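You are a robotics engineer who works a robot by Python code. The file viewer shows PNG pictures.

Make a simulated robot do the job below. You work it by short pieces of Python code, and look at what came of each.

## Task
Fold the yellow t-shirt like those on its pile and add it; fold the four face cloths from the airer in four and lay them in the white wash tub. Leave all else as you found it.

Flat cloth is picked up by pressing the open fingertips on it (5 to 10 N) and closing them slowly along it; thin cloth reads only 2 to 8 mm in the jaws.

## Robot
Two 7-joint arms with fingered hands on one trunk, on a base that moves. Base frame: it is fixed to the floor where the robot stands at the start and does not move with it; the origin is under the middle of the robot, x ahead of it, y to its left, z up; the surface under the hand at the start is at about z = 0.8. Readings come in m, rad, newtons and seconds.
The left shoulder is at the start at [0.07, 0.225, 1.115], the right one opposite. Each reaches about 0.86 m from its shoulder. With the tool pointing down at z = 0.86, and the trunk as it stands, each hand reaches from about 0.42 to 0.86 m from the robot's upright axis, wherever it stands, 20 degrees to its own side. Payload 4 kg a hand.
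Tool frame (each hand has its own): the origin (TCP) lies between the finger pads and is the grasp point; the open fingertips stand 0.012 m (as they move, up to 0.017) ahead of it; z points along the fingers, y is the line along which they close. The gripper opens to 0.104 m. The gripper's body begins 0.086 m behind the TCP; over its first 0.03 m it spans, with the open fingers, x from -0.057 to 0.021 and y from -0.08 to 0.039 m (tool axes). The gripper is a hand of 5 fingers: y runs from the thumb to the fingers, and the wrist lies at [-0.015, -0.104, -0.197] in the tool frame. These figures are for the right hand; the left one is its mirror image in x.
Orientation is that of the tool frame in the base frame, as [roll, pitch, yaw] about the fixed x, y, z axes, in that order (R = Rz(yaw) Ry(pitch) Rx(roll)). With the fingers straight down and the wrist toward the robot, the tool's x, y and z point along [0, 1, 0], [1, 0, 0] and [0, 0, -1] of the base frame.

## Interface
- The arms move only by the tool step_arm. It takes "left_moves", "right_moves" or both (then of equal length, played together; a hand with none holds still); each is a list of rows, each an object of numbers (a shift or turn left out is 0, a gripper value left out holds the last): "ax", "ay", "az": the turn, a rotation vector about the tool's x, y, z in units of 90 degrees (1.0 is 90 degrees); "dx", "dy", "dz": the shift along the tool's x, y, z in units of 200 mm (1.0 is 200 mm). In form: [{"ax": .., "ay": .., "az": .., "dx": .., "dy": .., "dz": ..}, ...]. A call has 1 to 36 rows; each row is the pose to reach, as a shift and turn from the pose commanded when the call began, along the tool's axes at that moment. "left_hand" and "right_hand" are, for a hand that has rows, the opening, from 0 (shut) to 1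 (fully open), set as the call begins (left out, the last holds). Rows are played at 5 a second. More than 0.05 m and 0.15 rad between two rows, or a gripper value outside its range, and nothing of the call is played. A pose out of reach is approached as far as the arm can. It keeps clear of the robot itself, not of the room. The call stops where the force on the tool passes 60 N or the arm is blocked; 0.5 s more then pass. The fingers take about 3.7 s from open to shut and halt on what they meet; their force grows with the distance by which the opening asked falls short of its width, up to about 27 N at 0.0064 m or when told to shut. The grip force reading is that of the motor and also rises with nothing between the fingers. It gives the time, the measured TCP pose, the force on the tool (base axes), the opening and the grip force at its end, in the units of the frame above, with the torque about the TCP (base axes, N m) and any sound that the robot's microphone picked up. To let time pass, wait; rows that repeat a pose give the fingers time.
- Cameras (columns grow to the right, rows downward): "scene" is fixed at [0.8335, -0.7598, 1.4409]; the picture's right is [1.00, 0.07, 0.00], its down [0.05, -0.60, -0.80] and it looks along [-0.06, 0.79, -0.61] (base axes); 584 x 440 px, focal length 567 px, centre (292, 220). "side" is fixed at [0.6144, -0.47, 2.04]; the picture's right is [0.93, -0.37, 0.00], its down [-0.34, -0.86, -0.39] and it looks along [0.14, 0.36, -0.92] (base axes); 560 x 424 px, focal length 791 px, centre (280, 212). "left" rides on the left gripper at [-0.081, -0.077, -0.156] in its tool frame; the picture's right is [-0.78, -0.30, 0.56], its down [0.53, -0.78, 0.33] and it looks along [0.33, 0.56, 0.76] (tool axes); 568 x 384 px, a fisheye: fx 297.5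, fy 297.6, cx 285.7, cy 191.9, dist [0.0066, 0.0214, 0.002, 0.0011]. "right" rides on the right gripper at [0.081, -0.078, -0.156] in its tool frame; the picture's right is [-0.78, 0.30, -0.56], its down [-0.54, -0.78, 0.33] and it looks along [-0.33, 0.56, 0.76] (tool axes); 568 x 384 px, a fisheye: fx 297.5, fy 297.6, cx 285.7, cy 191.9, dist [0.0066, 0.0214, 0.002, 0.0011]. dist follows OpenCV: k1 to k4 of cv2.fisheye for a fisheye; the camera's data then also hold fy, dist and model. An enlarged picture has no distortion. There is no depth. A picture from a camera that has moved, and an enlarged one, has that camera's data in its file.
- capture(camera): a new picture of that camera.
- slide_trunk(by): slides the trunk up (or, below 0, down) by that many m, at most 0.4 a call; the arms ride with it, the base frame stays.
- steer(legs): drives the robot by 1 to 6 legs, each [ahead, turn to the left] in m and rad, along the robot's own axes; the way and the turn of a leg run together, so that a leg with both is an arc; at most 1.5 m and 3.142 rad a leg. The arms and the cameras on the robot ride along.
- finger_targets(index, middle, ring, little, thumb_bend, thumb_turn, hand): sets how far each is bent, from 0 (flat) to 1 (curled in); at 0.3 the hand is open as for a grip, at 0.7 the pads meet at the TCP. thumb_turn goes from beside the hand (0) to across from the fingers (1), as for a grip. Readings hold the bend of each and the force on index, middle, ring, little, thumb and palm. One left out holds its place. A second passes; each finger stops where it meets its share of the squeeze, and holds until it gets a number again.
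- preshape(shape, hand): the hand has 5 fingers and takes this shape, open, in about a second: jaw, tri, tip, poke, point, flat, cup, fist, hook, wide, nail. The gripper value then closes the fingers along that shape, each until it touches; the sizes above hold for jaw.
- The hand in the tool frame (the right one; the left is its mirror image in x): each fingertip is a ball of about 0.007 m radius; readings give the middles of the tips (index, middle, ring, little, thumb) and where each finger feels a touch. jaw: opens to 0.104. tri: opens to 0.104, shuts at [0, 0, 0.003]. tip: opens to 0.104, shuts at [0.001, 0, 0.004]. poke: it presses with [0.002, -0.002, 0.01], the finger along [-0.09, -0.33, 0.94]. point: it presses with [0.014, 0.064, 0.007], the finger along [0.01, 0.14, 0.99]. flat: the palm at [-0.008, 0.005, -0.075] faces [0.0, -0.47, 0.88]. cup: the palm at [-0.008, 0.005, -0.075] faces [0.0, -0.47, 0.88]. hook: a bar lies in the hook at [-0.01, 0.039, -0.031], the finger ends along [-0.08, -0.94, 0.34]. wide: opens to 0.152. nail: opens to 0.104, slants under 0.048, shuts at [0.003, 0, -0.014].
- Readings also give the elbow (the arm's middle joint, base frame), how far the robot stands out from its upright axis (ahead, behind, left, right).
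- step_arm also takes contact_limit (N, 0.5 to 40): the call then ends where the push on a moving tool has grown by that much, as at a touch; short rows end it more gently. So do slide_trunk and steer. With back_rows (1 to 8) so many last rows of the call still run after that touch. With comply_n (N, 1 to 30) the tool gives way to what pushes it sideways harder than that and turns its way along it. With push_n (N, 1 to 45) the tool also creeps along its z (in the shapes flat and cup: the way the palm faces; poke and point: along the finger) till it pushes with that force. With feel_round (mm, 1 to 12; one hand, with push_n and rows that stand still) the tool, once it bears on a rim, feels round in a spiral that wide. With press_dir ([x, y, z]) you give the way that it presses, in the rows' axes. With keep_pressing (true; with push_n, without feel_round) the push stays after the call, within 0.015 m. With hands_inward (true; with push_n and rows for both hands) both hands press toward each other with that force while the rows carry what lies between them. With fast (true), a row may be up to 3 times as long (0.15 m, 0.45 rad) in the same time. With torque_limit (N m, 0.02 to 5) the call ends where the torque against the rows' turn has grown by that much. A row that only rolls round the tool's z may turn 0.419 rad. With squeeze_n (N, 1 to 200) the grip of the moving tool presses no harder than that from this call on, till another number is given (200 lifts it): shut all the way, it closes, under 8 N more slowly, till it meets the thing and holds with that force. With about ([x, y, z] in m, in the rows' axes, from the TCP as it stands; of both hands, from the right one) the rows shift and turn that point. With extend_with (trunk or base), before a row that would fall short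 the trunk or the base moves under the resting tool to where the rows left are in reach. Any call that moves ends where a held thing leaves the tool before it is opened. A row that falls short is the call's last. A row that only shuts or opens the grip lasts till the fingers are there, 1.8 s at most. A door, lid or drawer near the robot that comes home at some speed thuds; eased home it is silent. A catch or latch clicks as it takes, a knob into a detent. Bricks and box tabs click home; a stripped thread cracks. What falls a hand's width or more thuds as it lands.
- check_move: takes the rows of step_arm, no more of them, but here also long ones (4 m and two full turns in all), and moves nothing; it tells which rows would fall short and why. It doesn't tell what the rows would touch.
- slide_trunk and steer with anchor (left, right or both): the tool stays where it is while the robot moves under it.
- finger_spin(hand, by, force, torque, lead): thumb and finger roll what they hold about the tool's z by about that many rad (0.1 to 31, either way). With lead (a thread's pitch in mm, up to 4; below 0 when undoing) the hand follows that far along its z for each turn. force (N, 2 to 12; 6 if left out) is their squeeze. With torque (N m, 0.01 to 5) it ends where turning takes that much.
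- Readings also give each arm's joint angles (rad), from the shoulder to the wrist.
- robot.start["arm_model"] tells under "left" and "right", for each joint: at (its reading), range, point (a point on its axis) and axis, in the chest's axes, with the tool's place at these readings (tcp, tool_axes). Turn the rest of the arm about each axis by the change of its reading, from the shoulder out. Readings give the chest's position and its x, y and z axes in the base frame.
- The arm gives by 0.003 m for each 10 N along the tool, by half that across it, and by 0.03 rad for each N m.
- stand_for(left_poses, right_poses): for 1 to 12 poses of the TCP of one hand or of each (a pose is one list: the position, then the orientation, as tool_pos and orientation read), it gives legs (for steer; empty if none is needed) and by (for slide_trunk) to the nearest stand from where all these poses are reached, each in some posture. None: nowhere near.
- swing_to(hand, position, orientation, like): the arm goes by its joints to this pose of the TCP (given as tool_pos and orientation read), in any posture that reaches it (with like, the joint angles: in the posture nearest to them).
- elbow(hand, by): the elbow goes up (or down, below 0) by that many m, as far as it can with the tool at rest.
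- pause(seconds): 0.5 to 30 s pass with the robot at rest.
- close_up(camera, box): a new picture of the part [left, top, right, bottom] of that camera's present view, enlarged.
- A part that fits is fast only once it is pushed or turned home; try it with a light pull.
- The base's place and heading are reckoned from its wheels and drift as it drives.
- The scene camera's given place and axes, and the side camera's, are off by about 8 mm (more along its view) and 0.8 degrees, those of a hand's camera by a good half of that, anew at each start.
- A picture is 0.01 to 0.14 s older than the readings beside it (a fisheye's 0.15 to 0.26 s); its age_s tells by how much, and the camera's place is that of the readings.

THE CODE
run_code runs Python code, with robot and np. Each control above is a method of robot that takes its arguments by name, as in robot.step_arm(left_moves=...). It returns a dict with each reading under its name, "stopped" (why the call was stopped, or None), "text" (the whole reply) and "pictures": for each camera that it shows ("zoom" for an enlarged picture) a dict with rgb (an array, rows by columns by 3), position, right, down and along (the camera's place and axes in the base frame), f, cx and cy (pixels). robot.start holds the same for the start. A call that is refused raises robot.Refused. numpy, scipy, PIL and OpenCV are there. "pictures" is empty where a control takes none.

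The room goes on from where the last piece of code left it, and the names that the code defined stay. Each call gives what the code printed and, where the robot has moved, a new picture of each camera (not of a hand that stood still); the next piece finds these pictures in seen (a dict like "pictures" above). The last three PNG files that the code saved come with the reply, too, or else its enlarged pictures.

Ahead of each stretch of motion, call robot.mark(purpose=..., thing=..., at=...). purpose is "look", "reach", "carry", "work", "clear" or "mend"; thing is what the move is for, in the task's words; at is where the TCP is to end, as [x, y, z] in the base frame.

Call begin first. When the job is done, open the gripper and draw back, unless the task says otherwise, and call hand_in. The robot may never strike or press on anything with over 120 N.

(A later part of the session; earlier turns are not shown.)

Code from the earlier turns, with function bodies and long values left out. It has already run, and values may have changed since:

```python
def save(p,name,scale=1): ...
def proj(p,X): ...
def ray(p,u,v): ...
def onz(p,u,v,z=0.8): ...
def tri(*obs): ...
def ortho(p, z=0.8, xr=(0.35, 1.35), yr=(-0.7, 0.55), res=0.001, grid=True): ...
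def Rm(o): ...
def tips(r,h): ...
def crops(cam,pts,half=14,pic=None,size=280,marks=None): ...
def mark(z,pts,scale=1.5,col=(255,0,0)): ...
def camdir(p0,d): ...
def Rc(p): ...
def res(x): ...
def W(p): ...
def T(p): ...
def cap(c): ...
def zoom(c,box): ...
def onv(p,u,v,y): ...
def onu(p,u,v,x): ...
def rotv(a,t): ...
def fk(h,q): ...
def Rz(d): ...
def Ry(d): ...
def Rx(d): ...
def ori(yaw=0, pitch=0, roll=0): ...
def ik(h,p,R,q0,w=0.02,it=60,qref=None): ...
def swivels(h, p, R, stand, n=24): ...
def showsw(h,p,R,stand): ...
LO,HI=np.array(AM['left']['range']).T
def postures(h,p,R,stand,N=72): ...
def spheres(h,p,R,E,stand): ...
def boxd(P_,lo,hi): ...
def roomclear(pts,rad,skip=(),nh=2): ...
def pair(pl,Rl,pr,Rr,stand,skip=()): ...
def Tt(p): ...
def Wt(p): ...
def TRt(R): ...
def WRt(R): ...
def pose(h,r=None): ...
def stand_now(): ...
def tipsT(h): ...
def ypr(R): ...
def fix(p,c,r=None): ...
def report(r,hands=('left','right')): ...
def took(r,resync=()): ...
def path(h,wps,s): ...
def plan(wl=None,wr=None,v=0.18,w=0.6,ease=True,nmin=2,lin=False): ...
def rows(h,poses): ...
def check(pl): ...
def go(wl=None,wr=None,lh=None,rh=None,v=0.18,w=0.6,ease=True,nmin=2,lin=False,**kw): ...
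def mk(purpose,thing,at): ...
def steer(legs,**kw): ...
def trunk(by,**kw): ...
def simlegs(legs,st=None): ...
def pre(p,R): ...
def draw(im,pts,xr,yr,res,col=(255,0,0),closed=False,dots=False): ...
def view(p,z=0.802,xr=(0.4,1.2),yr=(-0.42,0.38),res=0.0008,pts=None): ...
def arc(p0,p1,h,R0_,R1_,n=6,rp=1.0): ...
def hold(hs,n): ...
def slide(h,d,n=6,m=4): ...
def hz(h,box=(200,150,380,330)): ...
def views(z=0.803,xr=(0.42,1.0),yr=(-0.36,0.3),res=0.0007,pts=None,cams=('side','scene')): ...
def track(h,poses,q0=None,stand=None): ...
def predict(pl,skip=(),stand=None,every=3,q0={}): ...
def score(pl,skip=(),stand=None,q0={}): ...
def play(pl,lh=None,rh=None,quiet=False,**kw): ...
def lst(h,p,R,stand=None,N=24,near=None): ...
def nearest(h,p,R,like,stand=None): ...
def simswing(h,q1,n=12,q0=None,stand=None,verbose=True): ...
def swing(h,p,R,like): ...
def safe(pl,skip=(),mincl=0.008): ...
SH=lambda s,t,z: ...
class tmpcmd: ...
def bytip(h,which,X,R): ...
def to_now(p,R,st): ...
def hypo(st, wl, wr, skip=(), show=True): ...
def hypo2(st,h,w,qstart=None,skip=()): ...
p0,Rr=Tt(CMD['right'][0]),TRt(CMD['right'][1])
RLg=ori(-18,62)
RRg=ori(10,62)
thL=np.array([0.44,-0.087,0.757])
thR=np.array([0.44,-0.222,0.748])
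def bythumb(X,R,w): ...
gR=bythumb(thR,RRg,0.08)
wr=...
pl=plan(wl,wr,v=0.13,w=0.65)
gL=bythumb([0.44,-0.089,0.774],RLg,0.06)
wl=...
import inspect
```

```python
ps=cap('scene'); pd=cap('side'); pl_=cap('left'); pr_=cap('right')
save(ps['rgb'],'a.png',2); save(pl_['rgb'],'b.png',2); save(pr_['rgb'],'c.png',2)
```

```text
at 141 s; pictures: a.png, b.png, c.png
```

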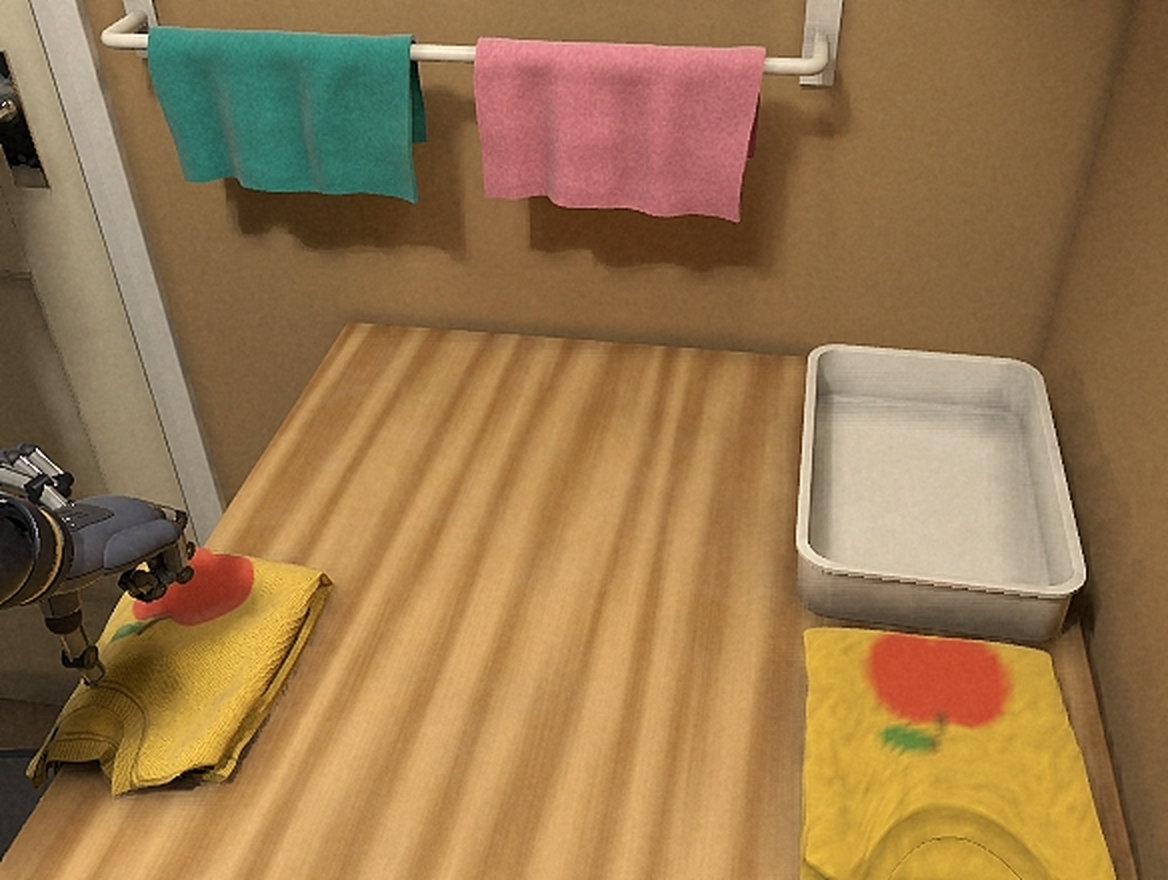

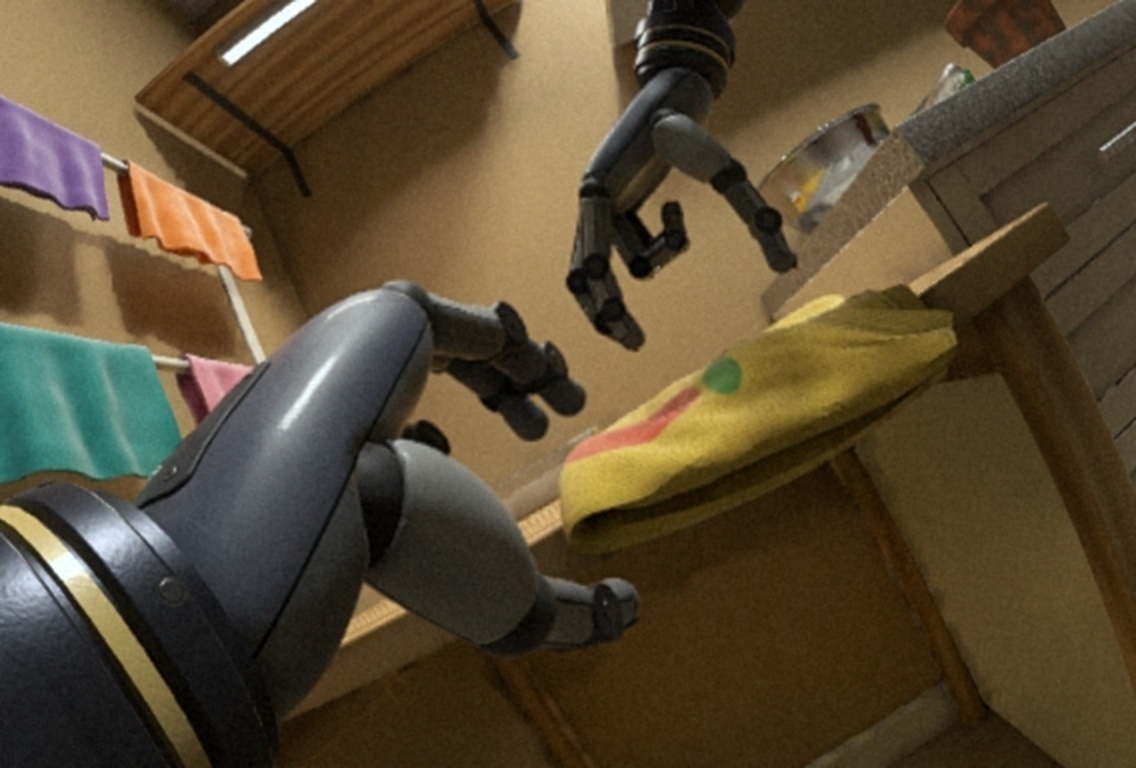

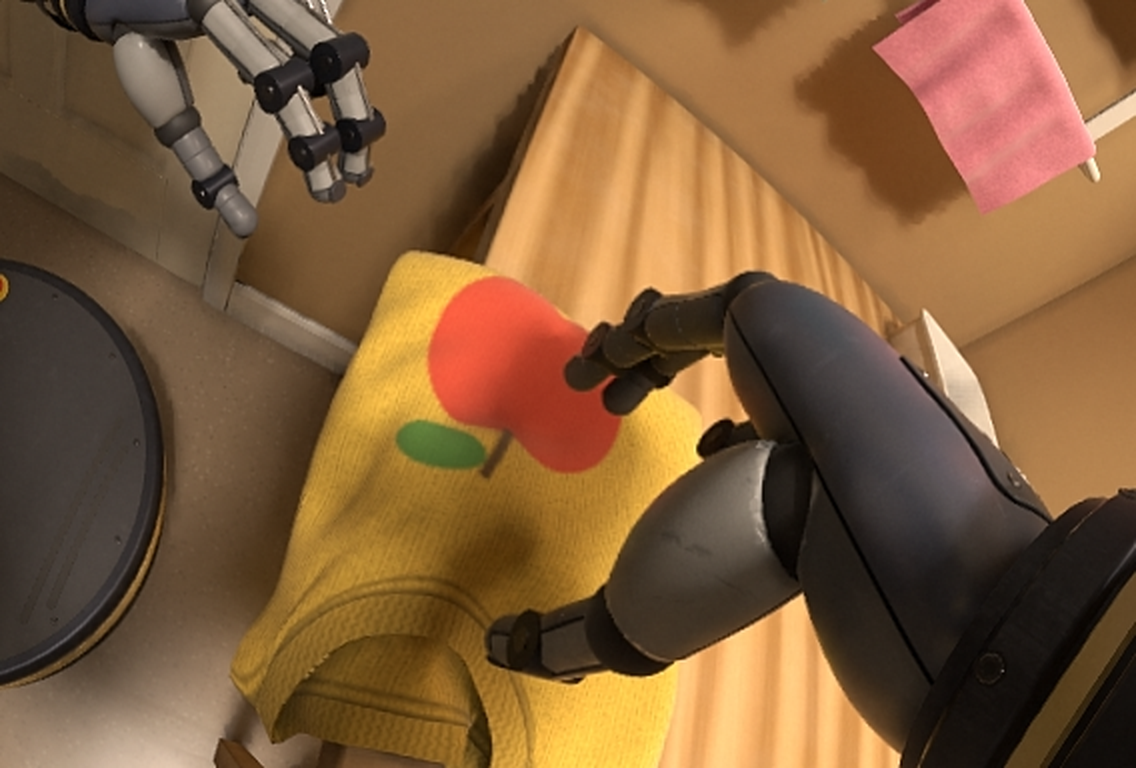

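```python
print(tri((pl_,585/2,535/2),(pr_,402/2,257/2)))
print(tri((pl_,954/2,340/2),(pr_,232/2,672/2)))
print(tri((pl_,954/2,340/2),(ps,28/2,775/2)))
for px in [(590,552),(650,538),(700,520),(760,492),(820,460),(870,425),(930,385)]:
    print(px,[onu(pl_,px[0]/2,px[1]/2,u).round(3) for u in (0.41,0.42,0.43)])
for px in [(402,257),(360,330),(330,410),(300,500),(275,590),(232,672)]:
    print(px,[onz(pr_,px[0]/2,px[1]/2,z).round(3) for z in (0.77,0.785,0.80)])
print(tipsT('left'))
```

```text
(array([ 0.41298075, -0.05635908,  0.79477253]), [0.0005, 0.0005])
(array([ 0.41492109, -0.24761582,  0.77633634]), [0.0017, 0.0017])
(array([ 0.41999969, -0.24806339,  0.77581636]), [0.0003, 0.0003])
(590, 552) [array([ 0.41 , -0.055,  0.787]), array([ 0.42 , -0.053,  0.786]), array([ 0.43 , -0.051,  0.785])]
(650, 538) [array([ 0.41, -0.08,  0.78]), array([ 0.42 , -0.079,  0.778]), array([ 0.43 , -0.078,  0.776])]
(700, 520) [array([ 0.41 , -0.102,  0.775]), array([ 0.42 , -0.102,  0.773]), array([ 0.43 , -0.102,  0.772])]
(760, 492) [array([ 0.41 , -0.13 ,  0.772]), array([ 0.42 , -0.131,  0.77 ]), array([ 0.43 , -0.132,  0.768])]
(820, 460) [array([ 0.41 , -0.159,  0.769]), array([ 0.42 , -0.161,  0.767]), array([ 0.43 , -0.163,  0.765])]
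(870, 425) [array([ 0.41 , -0.186,  0.769]), array([ 0.42 , -0.189,  0.767]), array([ 0.43 , -0.193,  0.765])]
(930, 385) [array([ 0.41 , -0.221,  0.768]), array([ 0.42 , -0.225,  0.765]), array([ 0.43 , -0.23 ,  0.763])]
(402, 257) [array([ 0.415, -0.033,  0.77 ]), array([ 0.414, -0.047,  0.785]), array([ 0.412, -0.061,  0.8  ])]
(360, 330) [array([ 0.413, -0.087,  0.77 ]), array([ 0.411, -0.098,  0.785]), array([ 0.41 , -0.108,  0.8  ])]
(330, 410) [array([ 0.415, -0.132,  0.77 ]), array([ 0.414, -0.14 ,  0.785]), array([ 0.412, -0.147,  0.8  ])]
(300, 500) [array([ 0.418, -0.175,  0.77 ]), array([ 0.416, -0.18 ,  0.785]), array([ 0.414, -0.185,  0.8  ])]
(275, 590) [array([ 0.42 , -0.214,  0.77 ]), array([ 0.419, -0.216,  0.785]), array([ 0.417, -0.218,  0.8  ])]
(232, 672) [array([ 0.415, -0.249,  0.77 ]), array([ 0.413, -0.249,  0.785]), array([ 0.412, -0.249,  0.8  ])]
[[ 0.37153214 -0.08690263  0.84203735]
 [ 0.376114   -0.06907847  0.84334727]
 [ 0.30971121 -0.03545748  0.83173011]
 [ 0.30704691 -0.02314305  0.83386231]
 [ 0.33885891 -0.06958006  0.77692208]]
at 141 s; pictures: none, as the robot has not moved
```

```python
RLg=ori(-18,62);RRg=ori(10,62)
gL=bythumb((0.44,-0.089,0.761),RLg,0.07);gR=bythumb((0.44,-0.220,0.748),RRg,0.08)
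wl=[(gL[0]+[-0.095,0.018,0.010],ori(-16,62)),(gL[0]+[-0.08,0.014,0.002],RLg),(gL[0]+[-0.04,0.008,0],RLg),gL]
wr=[([0.42,-0.245,0.875],ori(45,35)),(gR[0]+[-0.085,-0.02,0.012],ori(14,60)),(gR[0]+[-0.04,-0.007,0],RRg),gR]
pl=plan(wl,wr,v=0.15,w=0.65)
for i in range(len(pl['right'])):
    p,R=pl['right'][i];th=p+R@np.array([0,-0.047,0.0025]);f=p+R@np.array([0,0.047,0.0025])
    p2,R2=pl['left'][i];th2=p2+R2@np.array([0,-0.042,0.0025])
    cR=p+R@np.array([0.081,-0.078,-0.156]);cL=p2+R2@np.array([-0.081,-0.077,-0.156])
    print(i,th.round(3),f.round(3),th2.round(3),'camgap',np.linalg.norm(cR-cL).round(3))
pl=safe(pl,skip=('table',))
print(gL[0],gR[0])
```

```text
0 [ 0.476 -0.222  0.859] [ 0.489 -0.129  0.87 ] [ 0.337 -0.068  0.774] camgap 0.332
1 [ 0.467 -0.232  0.859] [ 0.485 -0.141  0.874] [ 0.337 -0.069  0.774] camgap 0.326
2 [ 0.452 -0.247  0.858] [ 0.479 -0.159  0.881] [ 0.338 -0.069  0.774] camgap 0.315
3 [ 0.438 -0.259  0.856] [ 0.472 -0.177  0.886] [ 0.339 -0.07   0.773] camgap 0.304
4 [ 0.425 -0.268  0.853] [ 0.466 -0.192  0.891] [ 0.34  -0.07   0.773] camgap 0.292
5 [ 0.412 -0.273  0.851] [ 0.459 -0.205  0.895] [ 0.342 -0.071  0.772] camgap 0.278
6 [ 0.4   -0.273  0.848] [ 0.452 -0.214  0.898] [ 0.344 -0.071  0.771] camgap 0.262
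7 [ 0.389 -0.269  0.843] [ 0.444 -0.218  0.9  ] [ 0.346 -0.072  0.771] camgap 0.24
8 [ 0.378 -0.265  0.831] [ 0.433 -0.222  0.894] [ 0.347 -0.072  0.769] camgap 0.21
9 [ 0.367 -0.26   0.812] [ 0.422 -0.225  0.881] [ 0.349 -0.073  0.768] camgap 0.177
10 [ 0.359 -0.254  0.792] [ 0.411 -0.227  0.865] [ 0.352 -0.073  0.766] camgap 0.146
11 [ 0.354 -0.247  0.773] [ 0.403 -0.229  0.851] [ 0.356 -0.074  0.764] camgap 0.117
12 [ 0.355 -0.241  0.759] [ 0.4   -0.23   0.841] [ 0.362 -0.075  0.763] camgap 0.094
13 [ 0.385 -0.231  0.75 ] [ 0.429 -0.222  0.832] [ 0.387 -0.079  0.761] camgap 0.074
14 [ 0.416 -0.224  0.748] [ 0.46  -0.216  0.831] [ 0.416 -0.084  0.761] camgap 0.059
15 [ 0.434 -0.221  0.748] [ 0.477 -0.213  0.831] [ 0.434 -0.088  0.761] camgap 0.053
16 [ 0.44  -0.22   0.748] [ 0.483 -0.212  0.831] [ 0.44  -0.089  0.761] camgap 0.051
{'left': ((0.008, 'handle4'), 'err 0.000', 'dq 0.06', 'lim 0.65', array([0.09, 0.22, 0.93]), array([-0.19,  0.51, -0.94,  1.74, -2.04, -0.83,  2.25])), 'right': ((0.135, 'counter13'), 'err 0.000', 'dq 0.30', 'lim 0.16', array([-0.03, -0.3 ,  0.94]), array([-0.58, -0.24, -0.1 ,  1.69, -0.46,  0.61,  0.16]))}
Traceback (most recent call last):
  File "code82", line 11, in <module>
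    pl=safe(pl,skip=('table',))
  File "code43", line 7, in safe
    if not ok: raise RuntimeError('not played: '+t)
               ^^^^^^^^^^^^^^^^^^^^^^^^^^^^^^^^^^^^
RuntimeError: not played: every row is in reach
at 141 s; pictures: scene, side
```

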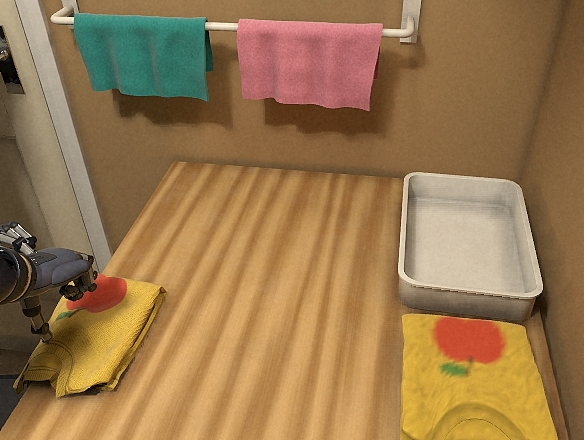

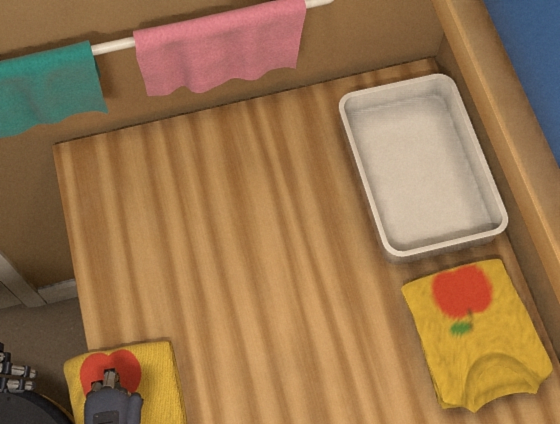

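```python
RRg=ori(14,62);gR=bythumb((0.44,-0.221,0.748),RRg,0.08)
wr=[([0.42,-0.245,0.875],ori(45,35)),(gR[0]+[-0.085,-0.022,0.012],ori(18,60)),(gR[0]+[-0.04,-0.009,0],RRg),gR]
pl=plan(wl,wr,v=0.15,w=0.65)
p,R=pl['right'][-1];p2,R2=pl['left'][-1]
print(np.linalg.norm(p+R@np.array([0.081,-0.078,-0.156])-p2-R2@np.array([-0.081,-0.077,-0.156])))
pl=safe(pl,skip=('table',),mincl=0.004)
mk('reach','yellow t-shirt',gR[0])
r=play(pl,lh=0.67,rh=0.77)
print(tipsT('left')[[0,1,4]].round(3),tipsT('right')[[0,1,4]].round(3))
```

```text
0.06293279881102423
{'left': ((0.008, 'handle4'), 'err 0.000', 'dq 0.05', 'lim 0.65', array([0.09, 0.22, 0.93]), array([-0.19,  0.51, -0.94,  1.74, -2.04, -0.83,  2.25])), 'right': ((0.135, 'counter13'), 'err 0.000', 'dq 0.30', 'lim 0.19', array([-0.03, -0.32,  0.93]), array([-0.56, -0.15, -0.14,  1.7 , -0.43,  0.58,  0.19]))}
t 144.5 stopped: None stand [ 0.061 -0.152  0.173  1.22 ]
  left [ 0.4579 -0.094   0.7988] ypr [-17.9  62.   -0.1] F [0.3 3.3 3.8] w 0.0709 gf 0.1 ff [0.0, 0.0, 0.0, 0.1, 0.0, 0.1] elbow [0.088 0.221 0.927] q [-0.18  0.51 -0.94  1.73 -2.03 -0.83  2.25]
  right [ 0.4599 -0.2154  0.7909] ypr [13.9 62.3  0. ] F [-1.5 -2.7 -2.4] w 0.0798 gf 0.2 ff [0.0, 0.0, 0.0, 0.1, 0.0, 0.0] elbow [-0.02  -0.366  0.926] q [-0.54 -0.02 -0.27  1.69 -0.08  0.55 -0.08]
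  extra {"left joints allow a turn about the tool's z of": [4.538, -1.92], "right joints allow a turn about the tool's z of": [0.175, -4.538]}
[[ 0.477 -0.11   0.833]
 [ 0.482 -0.093  0.834]
 [ 0.441 -0.089  0.759]] [[ 0.482 -0.2    0.831]
 [ 0.486 -0.218  0.83 ]
 [ 0.441 -0.22   0.748]]
at 144 s; pictures: scene, right, left, side
```

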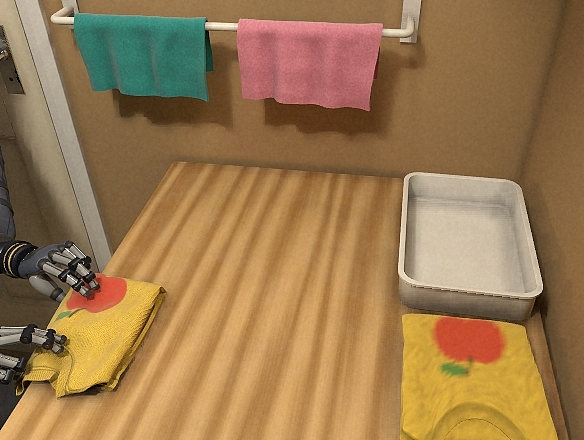

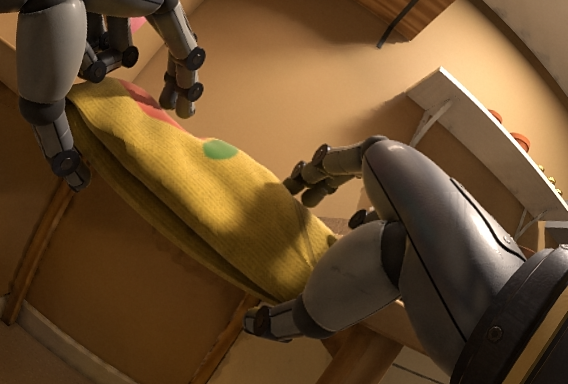

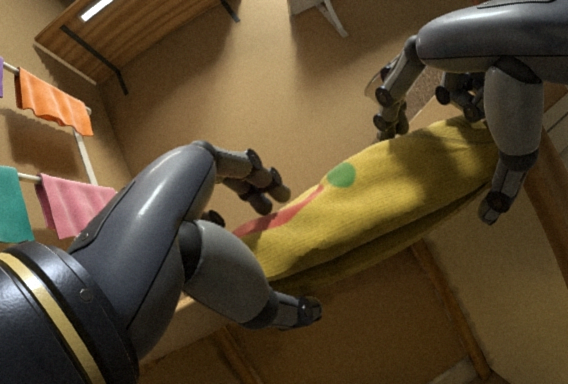

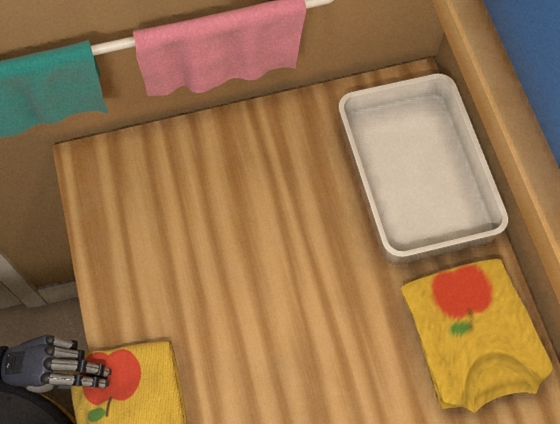

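```python
z1=zoom('left',[400,60,568,240]);z2=zoom('right',[190,200,380,360]);z3=zoom('scene',[0,270,180,420])
save(z1['rgb'],'a.png',1.6);save(z2['rgb'],'b.png',1.6);save(z3['rgb'],'c.png',1.6)
```

```text
at 145 s; pictures: a.png, b.png, c.png
```

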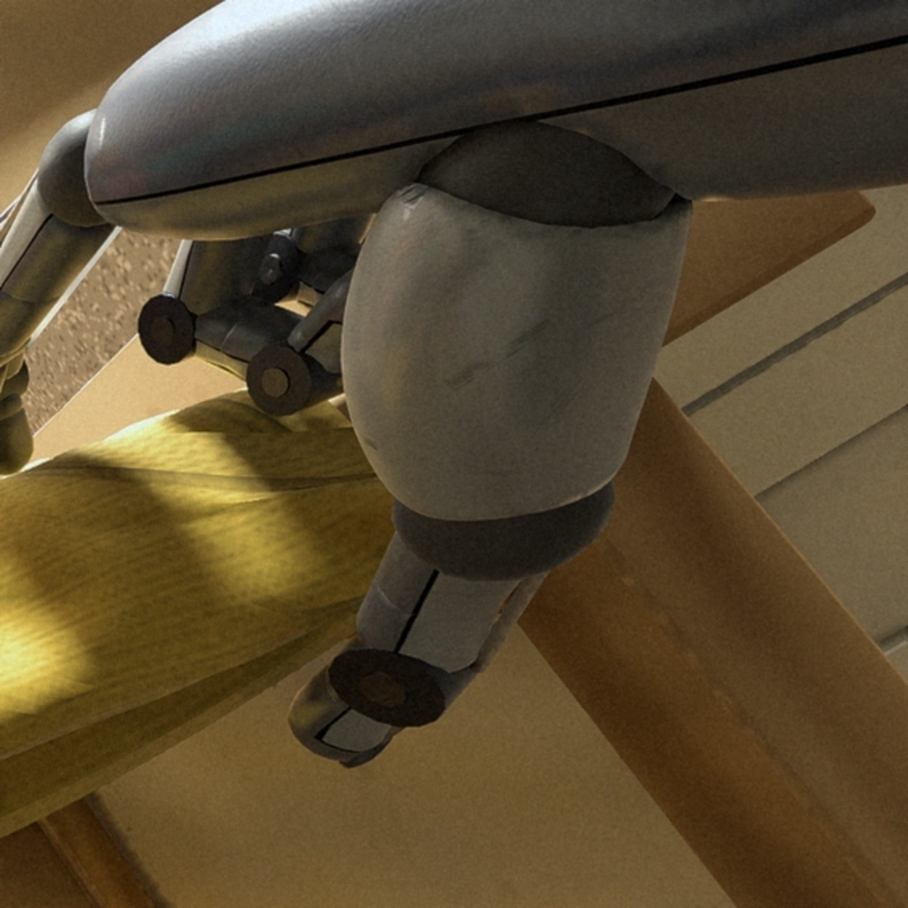

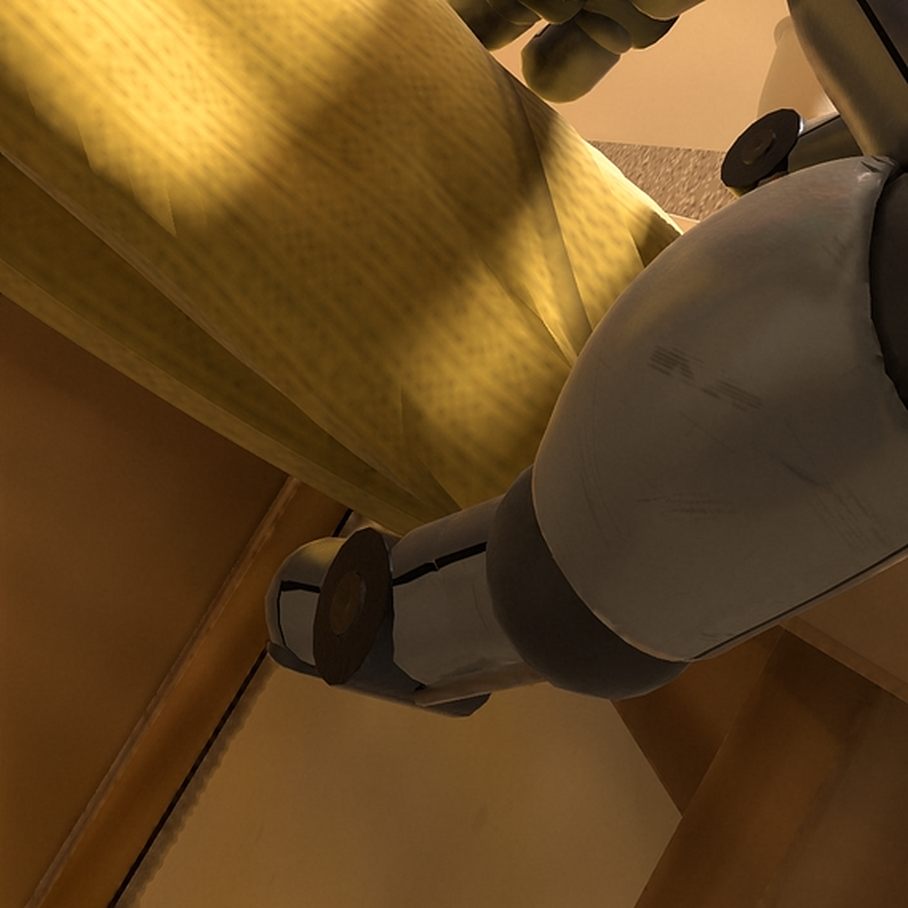

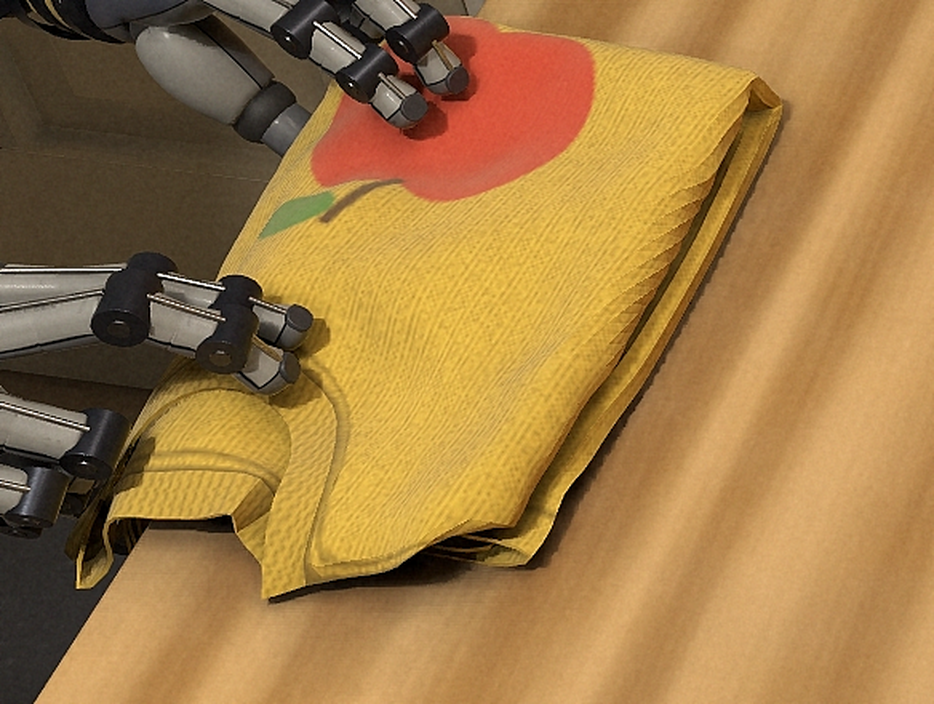

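```python
pL,_=pose('left');pR,_=pose('right')
eL=np.array([0.441,-0.085,0.808]);eR=np.array([0.441,-0.216,0.808])
pl={'left':slide('left',eL-pL,8,6),'right':slide('right',eR-pR,9,5)}
mk('reach','yellow t-shirt',eR)
r=play(pl,lh=0,rh=0)
print(tipsT('left')[[0,1,4]].round(3),tipsT('right')[[0,1,4]].round(3))
```

```text
t 147.8 stopped: None stand [ 0.06  -0.152  0.173  1.22 ]
  left [ 0.4397 -0.0859  0.8112] ypr [-17.9  62.4  -0.2] F [-0.2  1.4  8. ] w 0.0 gf 27.6 ff [0.2, 0.0, 0.0, 0.0, 0.0, 0.1] elbow [0.077 0.234 0.936] q [-0.23  0.56 -0.94  1.8  -2.03 -0.85  2.24]
  right [ 0.4403 -0.2165  0.8093] ypr [13.8 62.2  0.1] F [-0.8 -2.7  1.2] w 0.0 gf 23.1 ff [0.0, 0.1, 0.0, 0.0, 0.0, 0.0] elbow [-0.041 -0.369  0.939] q [-0.61 -0.01 -0.28  1.79 -0.08  0.53 -0.09]
  extra {'left_mean force': [0.93, 1.64, 5.72], 'right_mean force': [0.34, -1.27, -0.95], "left joints allow a turn about the tool's z of": [4.538, -2.094], "right joints allow a turn about the tool's z of": [0.175, -4.538]}
[[ 0.443 -0.097  0.815]
 [ 0.449 -0.081  0.814]
 [ 0.436 -0.083  0.797]] [[ 0.447 -0.205  0.813]
 [ 0.45  -0.222  0.812]
 [ 0.436 -0.218  0.792]]
at 148 s; pictures: scene, right, left, side
```

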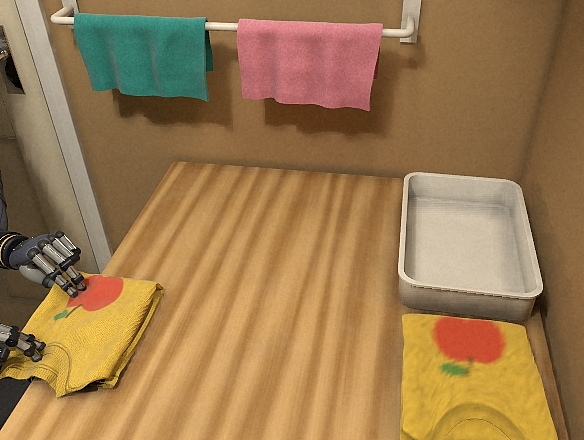

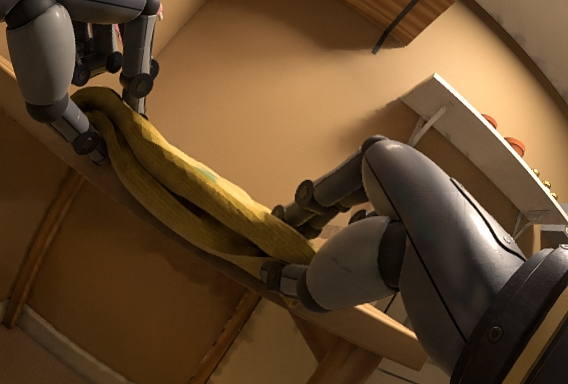

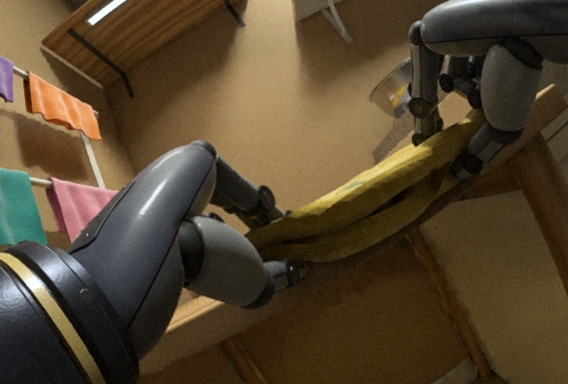

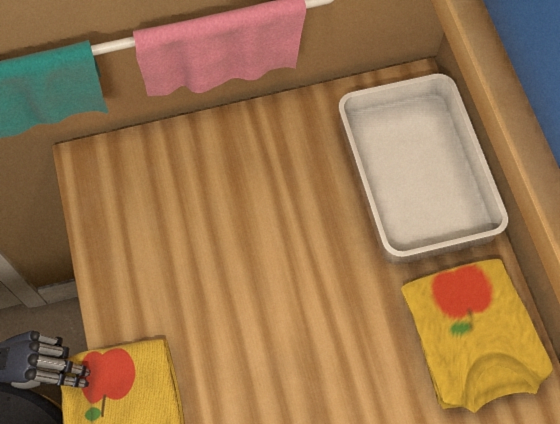

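```python
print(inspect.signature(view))
ps=cap('scene');pd=cap('side')
z1=zoom('scene',[0,260,190,420]);z2=zoom('side',[30,300,210,424])
pL,_=pose('left');pR,_=pose('right')
a=view(z1,0.81,(0.36,0.66),(-0.32,0.0),0.0005,[pL,pR])
b=view(pd,0.835,(0.90,1.2),(-0.34,-0.02),0.0005,[])
print(type(a))
```

```text
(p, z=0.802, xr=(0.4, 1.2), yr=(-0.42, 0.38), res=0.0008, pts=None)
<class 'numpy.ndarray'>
at 149 s; pictures: 317_zoom.png, 318_zoom.png
```

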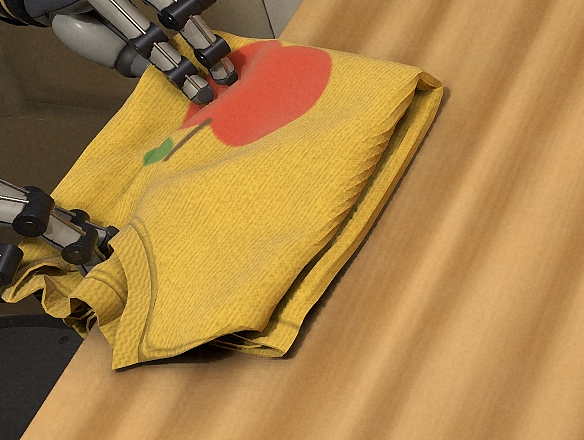

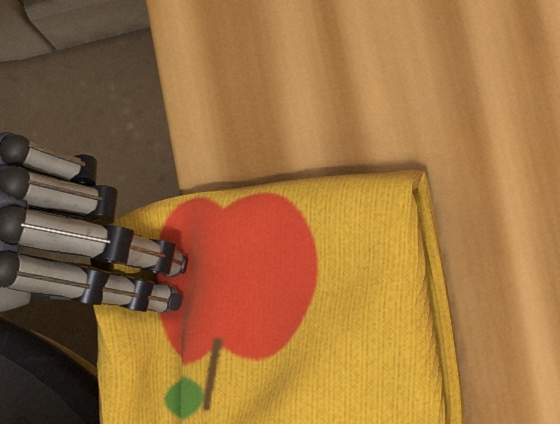

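```python
b=view(ps,0.835,(0.90,1.2),(-0.34,-0.02),0.0005,[])
a2=view(z2,0.815,(0.36,0.66),(-0.32,0.0),0.0005,[pL,pR]);b2=view(pd,0.835,(0.90,1.2),(-0.34,-0.02),0.0005,[])
save(np.hstack([a,a2]),'a.png',1);save(np.hstack([b,b2]),'b.png',1)
```

```text
at 149 s; pictures: a.png, b.png
```

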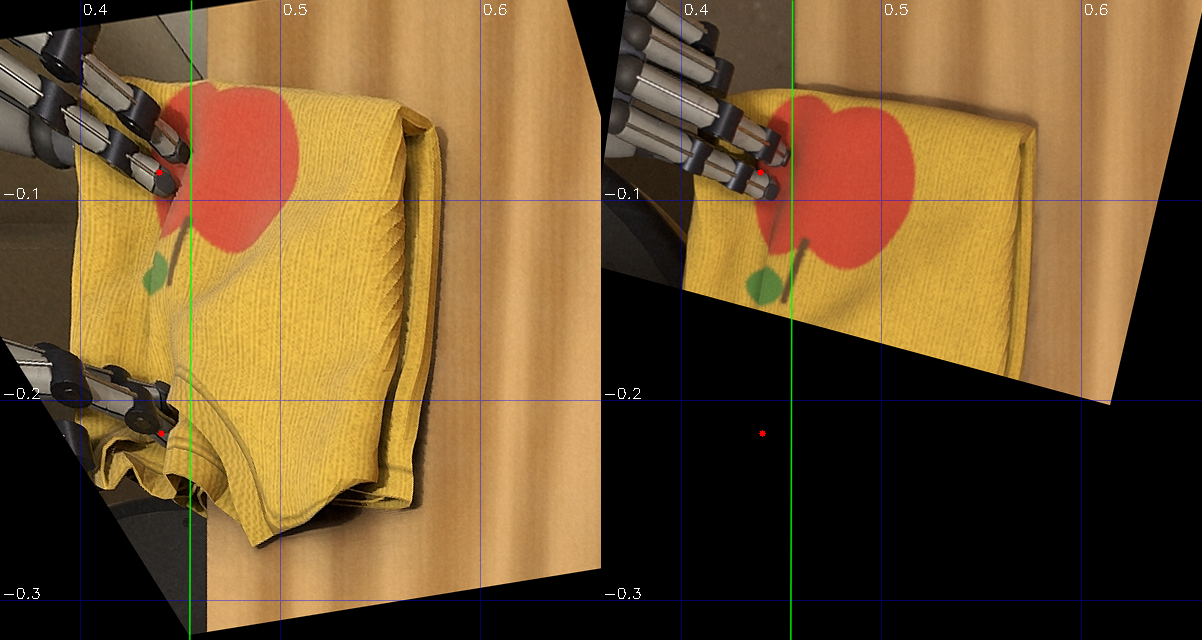

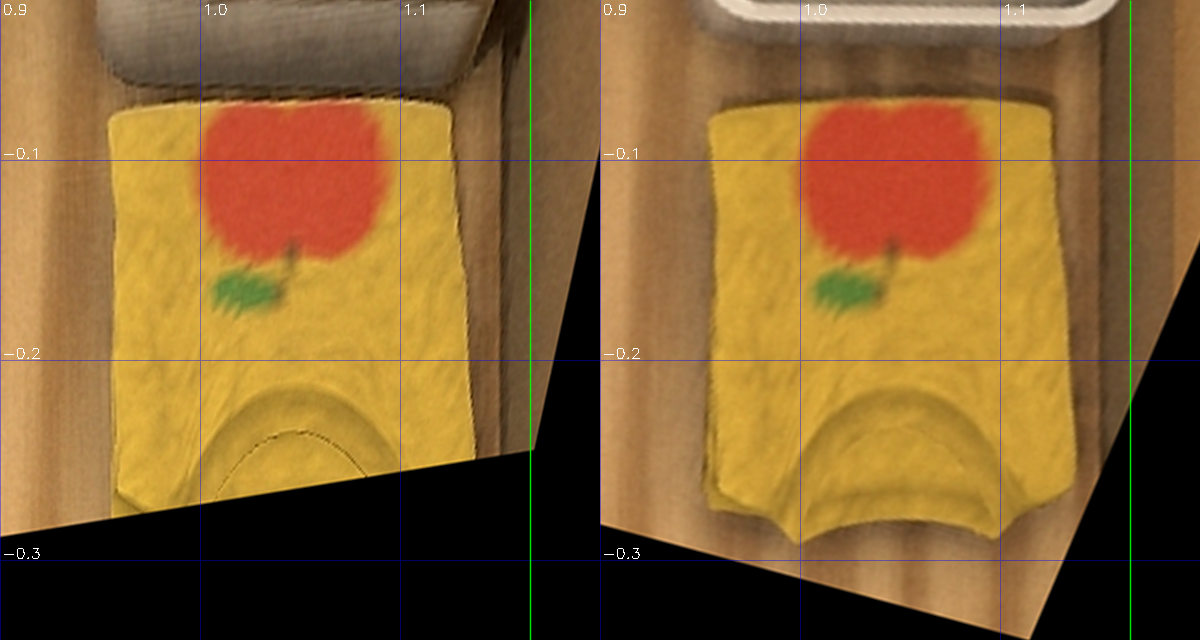

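```python
def pair(u,z,pit,dv=0,rot=0,yl=-18,yr=14):
    c=np.array([u,-0.151+dv,z]);d=Rz(rot)@np.array([0,0.0653,0])
    return (c+d,ori(yl+rot,pit)),(c-d,ori(yr+rot,pit))
S1=[pair(0.445,0.87,60,-0.003),pair(0.475,0.95,55,-0.008),pair(0.56,0.992,50,-0.018,1),pair(0.72,0.998,48,-0.024,2),pair(0.86,0.998,48,-0.024,3)]
wl=[a for a,b in S1];wr=[b for a,b in S1]
pl=plan(wl,wr,v=0.16,w=0.5)
predict(pl,skip=('table',),every=3)
check(pl)
print(LO,HI)
```

```text
left 2 [ 0.444 -0.088  0.862] elbow [0.06 0.24 0.94] q [-0.29  0.57 -0.85  2.02 -1.86 -0.7   2.01] err 0.0 0.0 (0.018, 'handle4')
left 5 [ 0.475 -0.094  0.95 ] elbow [0.06 0.22 0.93] q [-0.27  0.49 -0.7   2.32 -1.1  -0.56  1.22] err 0.0 0.0 (0.037, 'handle4')
left 8 [ 0.556 -0.104  0.992] elbow [0.18 0.21 0.92] q [ 0.13  0.47 -0.75  2.28 -0.56 -0.82  0.9 ] err 0.0 0.0 (0.045, 'handle4')
left 11 [ 0.647 -0.108  0.997] elbow [0.26 0.19 0.94] q [ 0.38  0.41 -0.74  2.03 -0.38 -0.78  0.87] err 0.0 0.0 (0.059, 'teal5')
left 14 [ 0.74  -0.11   0.998] elbow [0.32 0.17 0.97] q [ 0.59  0.33 -0.74  1.7  -0.28 -0.66  0.86] err 0.0 0.0 (0.041, 'teal5')
left 17 [ 0.832 -0.11   0.998] elbow [0.37 0.13 1.  ] q [ 0.79  0.21 -0.74  1.28 -0.24 -0.47  0.87] err 0.0 0.0 (0.074, 'teal5')
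left 19 [ 0.857 -0.11   0.998] elbow [0.39 0.12 1.02] q [ 0.85  0.17 -0.74  1.15 -0.24 -0.4   0.87] err 0.0 0.0 (0.088, 'teal5')
right 2 [ 0.444 -0.219  0.862] elbow [-0.06 -0.37  0.95] q [-0.66  0.   -0.29  2.02 -0.09  0.32 -0.09] err 0.0 0.0 (0.193, 'counter15')
right 5 [ 0.475 -0.224  0.95 ] elbow [-0.04 -0.37  0.93] q [-0.58 -0.01 -0.32  2.33 -0.1  -0.17 -0.09] err 0.0 0.0 (0.185, 'counter15')
right 8 [ 0.558 -0.234  0.992] elbow [ 0.08 -0.37  0.89] q [-0.2  -0.01 -0.27  2.31 -0.01 -0.6  -0.06] err 0.0 0.0 (0.163, 'counter15')
right 11 [ 0.65  -0.239  0.997] elbow [ 0.18 -0.38  0.89] q [ 0.1   0.01 -0.22  2.06  0.09 -0.66 -0.04] err 0.0 0.0 (0.136, 'counter13')
right 14 [ 0.745 -0.24   0.998] elbow [ 0.27 -0.38  0.92] q [ 0.37  0.03 -0.21  1.72  0.18 -0.59 -0.05] err 0.0 0.0 (0.114, 'counter11')
right 17 [ 0.838 -0.24   0.998] elbow [ 0.35 -0.39  0.97] q [ 0.65  0.05 -0.26  1.29  0.31 -0.43 -0.09] err 0.0 0.0 (0.084, 'counter9')
right 19 [ 0.863 -0.24   0.998] elbow [ 0.37 -0.39  0.99] q [ 0.73  0.06 -0.3   1.15  0.36 -0.36 -0.11] err 0.0 0.0 (0.083, 'counter9')
20 rows: every row is in reach
left fingertips at the last pose, as now bent (base frame): [[0.843, -0.215, 1.0], [0.85, -0.198, 1.001], [0.801, -0.161, 1.038], [0.801, -0.148, 1.042], [0.833, -0.201, 0.987]]
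right fingertips at the last pose, as now bent (base frame): [[0.836, -0.323, 0.996], [0.841, -0.342, 0.998], [0.786, -0.368, 1.033], [0.784, -0.38, 1.037], [0.825, -0.336, 0.984]]
[-1.15192 -0.40143 -2.56563  0.03491 -2.86234 -2.00713 -3.00197] [2.96706 2.56563 2.56563 2.51327 2.86234 2.00713 3.00197]
at 149 s; pictures: scene, side
```

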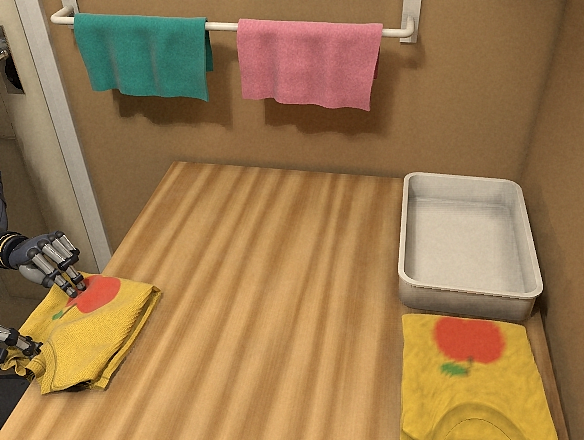

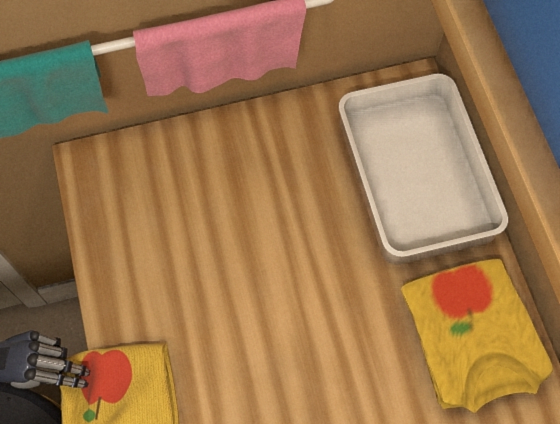

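```python
S2=[pair(1.05,0.998,48,-0.024,3),pair(1.09,0.975,48,-0.024,3),pair(1.07,0.93,50,-0.024,3),pair(1.025,0.88,54,-0.024,3),pair(0.995,0.853,58,-0.024,3),pair(0.93,0.86,58,-0.024,3)]
for zc in (1.22,1.27):
    st=(0.25,-0.152,0.0,zc)
    print('zc',zc)
    hypo(st,[a for a,b in S2],[b for a,b in S2],skip=(),show=False)
    with tmpcmd({'left':S2[0][0],'right':S2[0][1]}):
        p2=plan([a for a,b in S2[1:]],[b for a,b in S2[1:]],v=0.1)
    predict(p2,stand=st,every=3,q0={'left':np.array([0.85,0.17,-0.74,1.15,-0.24,-0.4,0.87]),'right':np.array([0.73,0.06,-0.3,1.15,0.36,-0.36,-0.11])})
```

```text
zc 1.22
every row is in reach
left 2 [ 1.084 -0.11   0.982] elbow [0.59 0.08 1.03] q [ 0.93  0.07 -0.68  0.85 -0.33 -0.23  0.89] err 0.0 0.0 (0.092, 'back15')
left 5 [ 1.067 -0.11   0.931] elbow [0.56 0.05 1.  ] q [ 0.78 -0.03 -0.41  0.82 -0.61 -0.08  0.88] err 0.0 0.0 (0.075, 'tub13')
left 8 [ 1.028 -0.11   0.886] elbow [0.52 0.02 0.96] q [ 0.58 -0.14 -0.14  0.91 -0.78  0.09  0.74] err 0.0 0.0 (0.034, 'tub14')
left 11 [ 0.983 -0.11   0.853] elbow [ 0.47 -0.    0.94] q [ 0.42 -0.23  0.03  0.99 -0.81  0.29  0.58] err 0.0 0.0 (0.024, 'table12')
left 14 [ 0.931 -0.11   0.859] elbow [0.42 0.01 0.91] q [ 0.24 -0.18 -0.1   1.26 -0.83  0.17  0.68] err 0.0 0.0 (0.03, 'table12')
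left 15 [ 0.927 -0.11   0.86 ] elbow [0.41 0.01 0.91] q [ 0.22 -0.17 -0.11  1.29 -0.83  0.16  0.69] err 0.0 0.0 (0.031, 'table12')
right 2 [ 1.091 -0.24   0.982] elbow [ 0.59 -0.39  1.03] q [ 0.89  0.07 -0.44  0.84  0.53 -0.18 -0.15] err 0.0 0.0 (0.06, 'scoop5')
right 5 [ 1.074 -0.24   0.931] elbow [ 0.57 -0.4   1.01] q [ 0.81  0.1  -0.52  0.81  0.59 -0.02 -0.16] err 0.0 0.0 (0.041, 'counter7')
right 8 [ 1.035 -0.24   0.886] elbow [ 0.53 -0.41  0.97] q [ 0.66  0.12 -0.52  0.9   0.57  0.12 -0.18] err 0.0 0.0 (-0.001, 'counter7')
right 11 [ 0.99  -0.24   0.853] elbow [ 0.5  -0.42  0.94] q [ 0.51  0.15 -0.53  0.99  0.56  0.27 -0.19] err 0.0 0.0 (-0.036, 'counter7')
right 14 [ 0.938 -0.24   0.859] elbow [ 0.44 -0.42  0.91] q [ 0.31  0.15 -0.41  1.27  0.55  0.16 -0.3 ] err 0.0 0.0 (-0.031, 'counter8')
right 15 [ 0.933 -0.24   0.86 ] elbow [ 0.43 -0.42  0.91] q [ 0.3   0.15 -0.41  1.29  0.55  0.15 -0.3 ] err 0.0 0.0 (-0.03, 'counter8')
zc 1.27
every row is in reach
left 2 [ 1.084 -0.11   0.982] elbow [0.58 0.05 1.07] q [ 0.87 -0.05 -0.43  0.69 -0.61 -0.06  0.91] err 0.0 0.0 (0.092, 'back15')
left 5 [ 1.067 -0.11   0.931] elbow [0.56 0.01 1.06] q [ 0.79 -0.19  0.    0.59 -0.79  0.17  0.64] err 0.0 0.0 (0.075, 'tub13')
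left 8 [ 1.028 -0.11   0.886] elbow [ 0.53 -0.    1.02] q [ 0.64 -0.24  0.14  0.65 -0.78  0.33  0.48] err 0.0 0.0 (0.034, 'tub14')
left 11 [ 0.983 -0.11   0.853] elbow [ 0.49 -0.01  1.  ] q [ 0.5  -0.27  0.21  0.71 -0.76  0.5   0.37] err 0.0 0.0 (0.024, 'table12')
left 14 [ 0.931 -0.11   0.859] elbow [ 0.42 -0.01  0.97] q [ 0.27 -0.26  0.07  1.05 -0.82  0.38  0.52] err 0.0 0.0 (0.03, 'table12')
left 15 [ 0.927 -0.11   0.86 ] elbow [ 0.42 -0.01  0.97] q [ 0.25 -0.26  0.06  1.08 -0.82  0.37  0.53] err 0.0 0.0 (0.031, 'table12')
right 2 [ 1.091 -0.24   0.982] elbow [ 0.59 -0.4   1.08] q [ 0.92  0.1  -0.64  0.67  0.63  0.01 -0.08] err 0.0 0.0 (0.084, 'back15')
right 5 [ 1.074 -0.24   0.931] elbow [ 0.58 -0.39  1.07] q [ 0.88  0.1  -0.76  0.57  0.66  0.2  -0.03] err 0.0 0.0 (0.056, 'counter12')
right 8 [ 1.035 -0.24   0.886] elbow [ 0.55 -0.4   1.04] q [ 0.74  0.11 -0.72  0.64  0.65  0.34 -0.08] err 0.0 0.0 (0.025, 'counter10')
right 11 [ 0.99  -0.24   0.853] elbow [ 0.52 -0.41  1.01] q [ 0.6   0.13 -0.71  0.71  0.64  0.49 -0.12] err 0.0 0.0 (-0.005, 'counter9')
right 14 [ 0.938 -0.24   0.859] elbow [ 0.46 -0.43  0.97] q [ 0.38  0.19 -0.59  1.06  0.68  0.37 -0.3 ] err 0.0 0.0 (-0.022, 'counter8')
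right 15 [ 0.933 -0.24   0.86 ] elbow [ 0.45 -0.43  0.97] q [ 0.36  0.19 -0.57  1.09  0.68  0.36 -0.31] err 0.0 0.0 (-0.023, 'counter8')
at 149 s; pictures: scene, side
```

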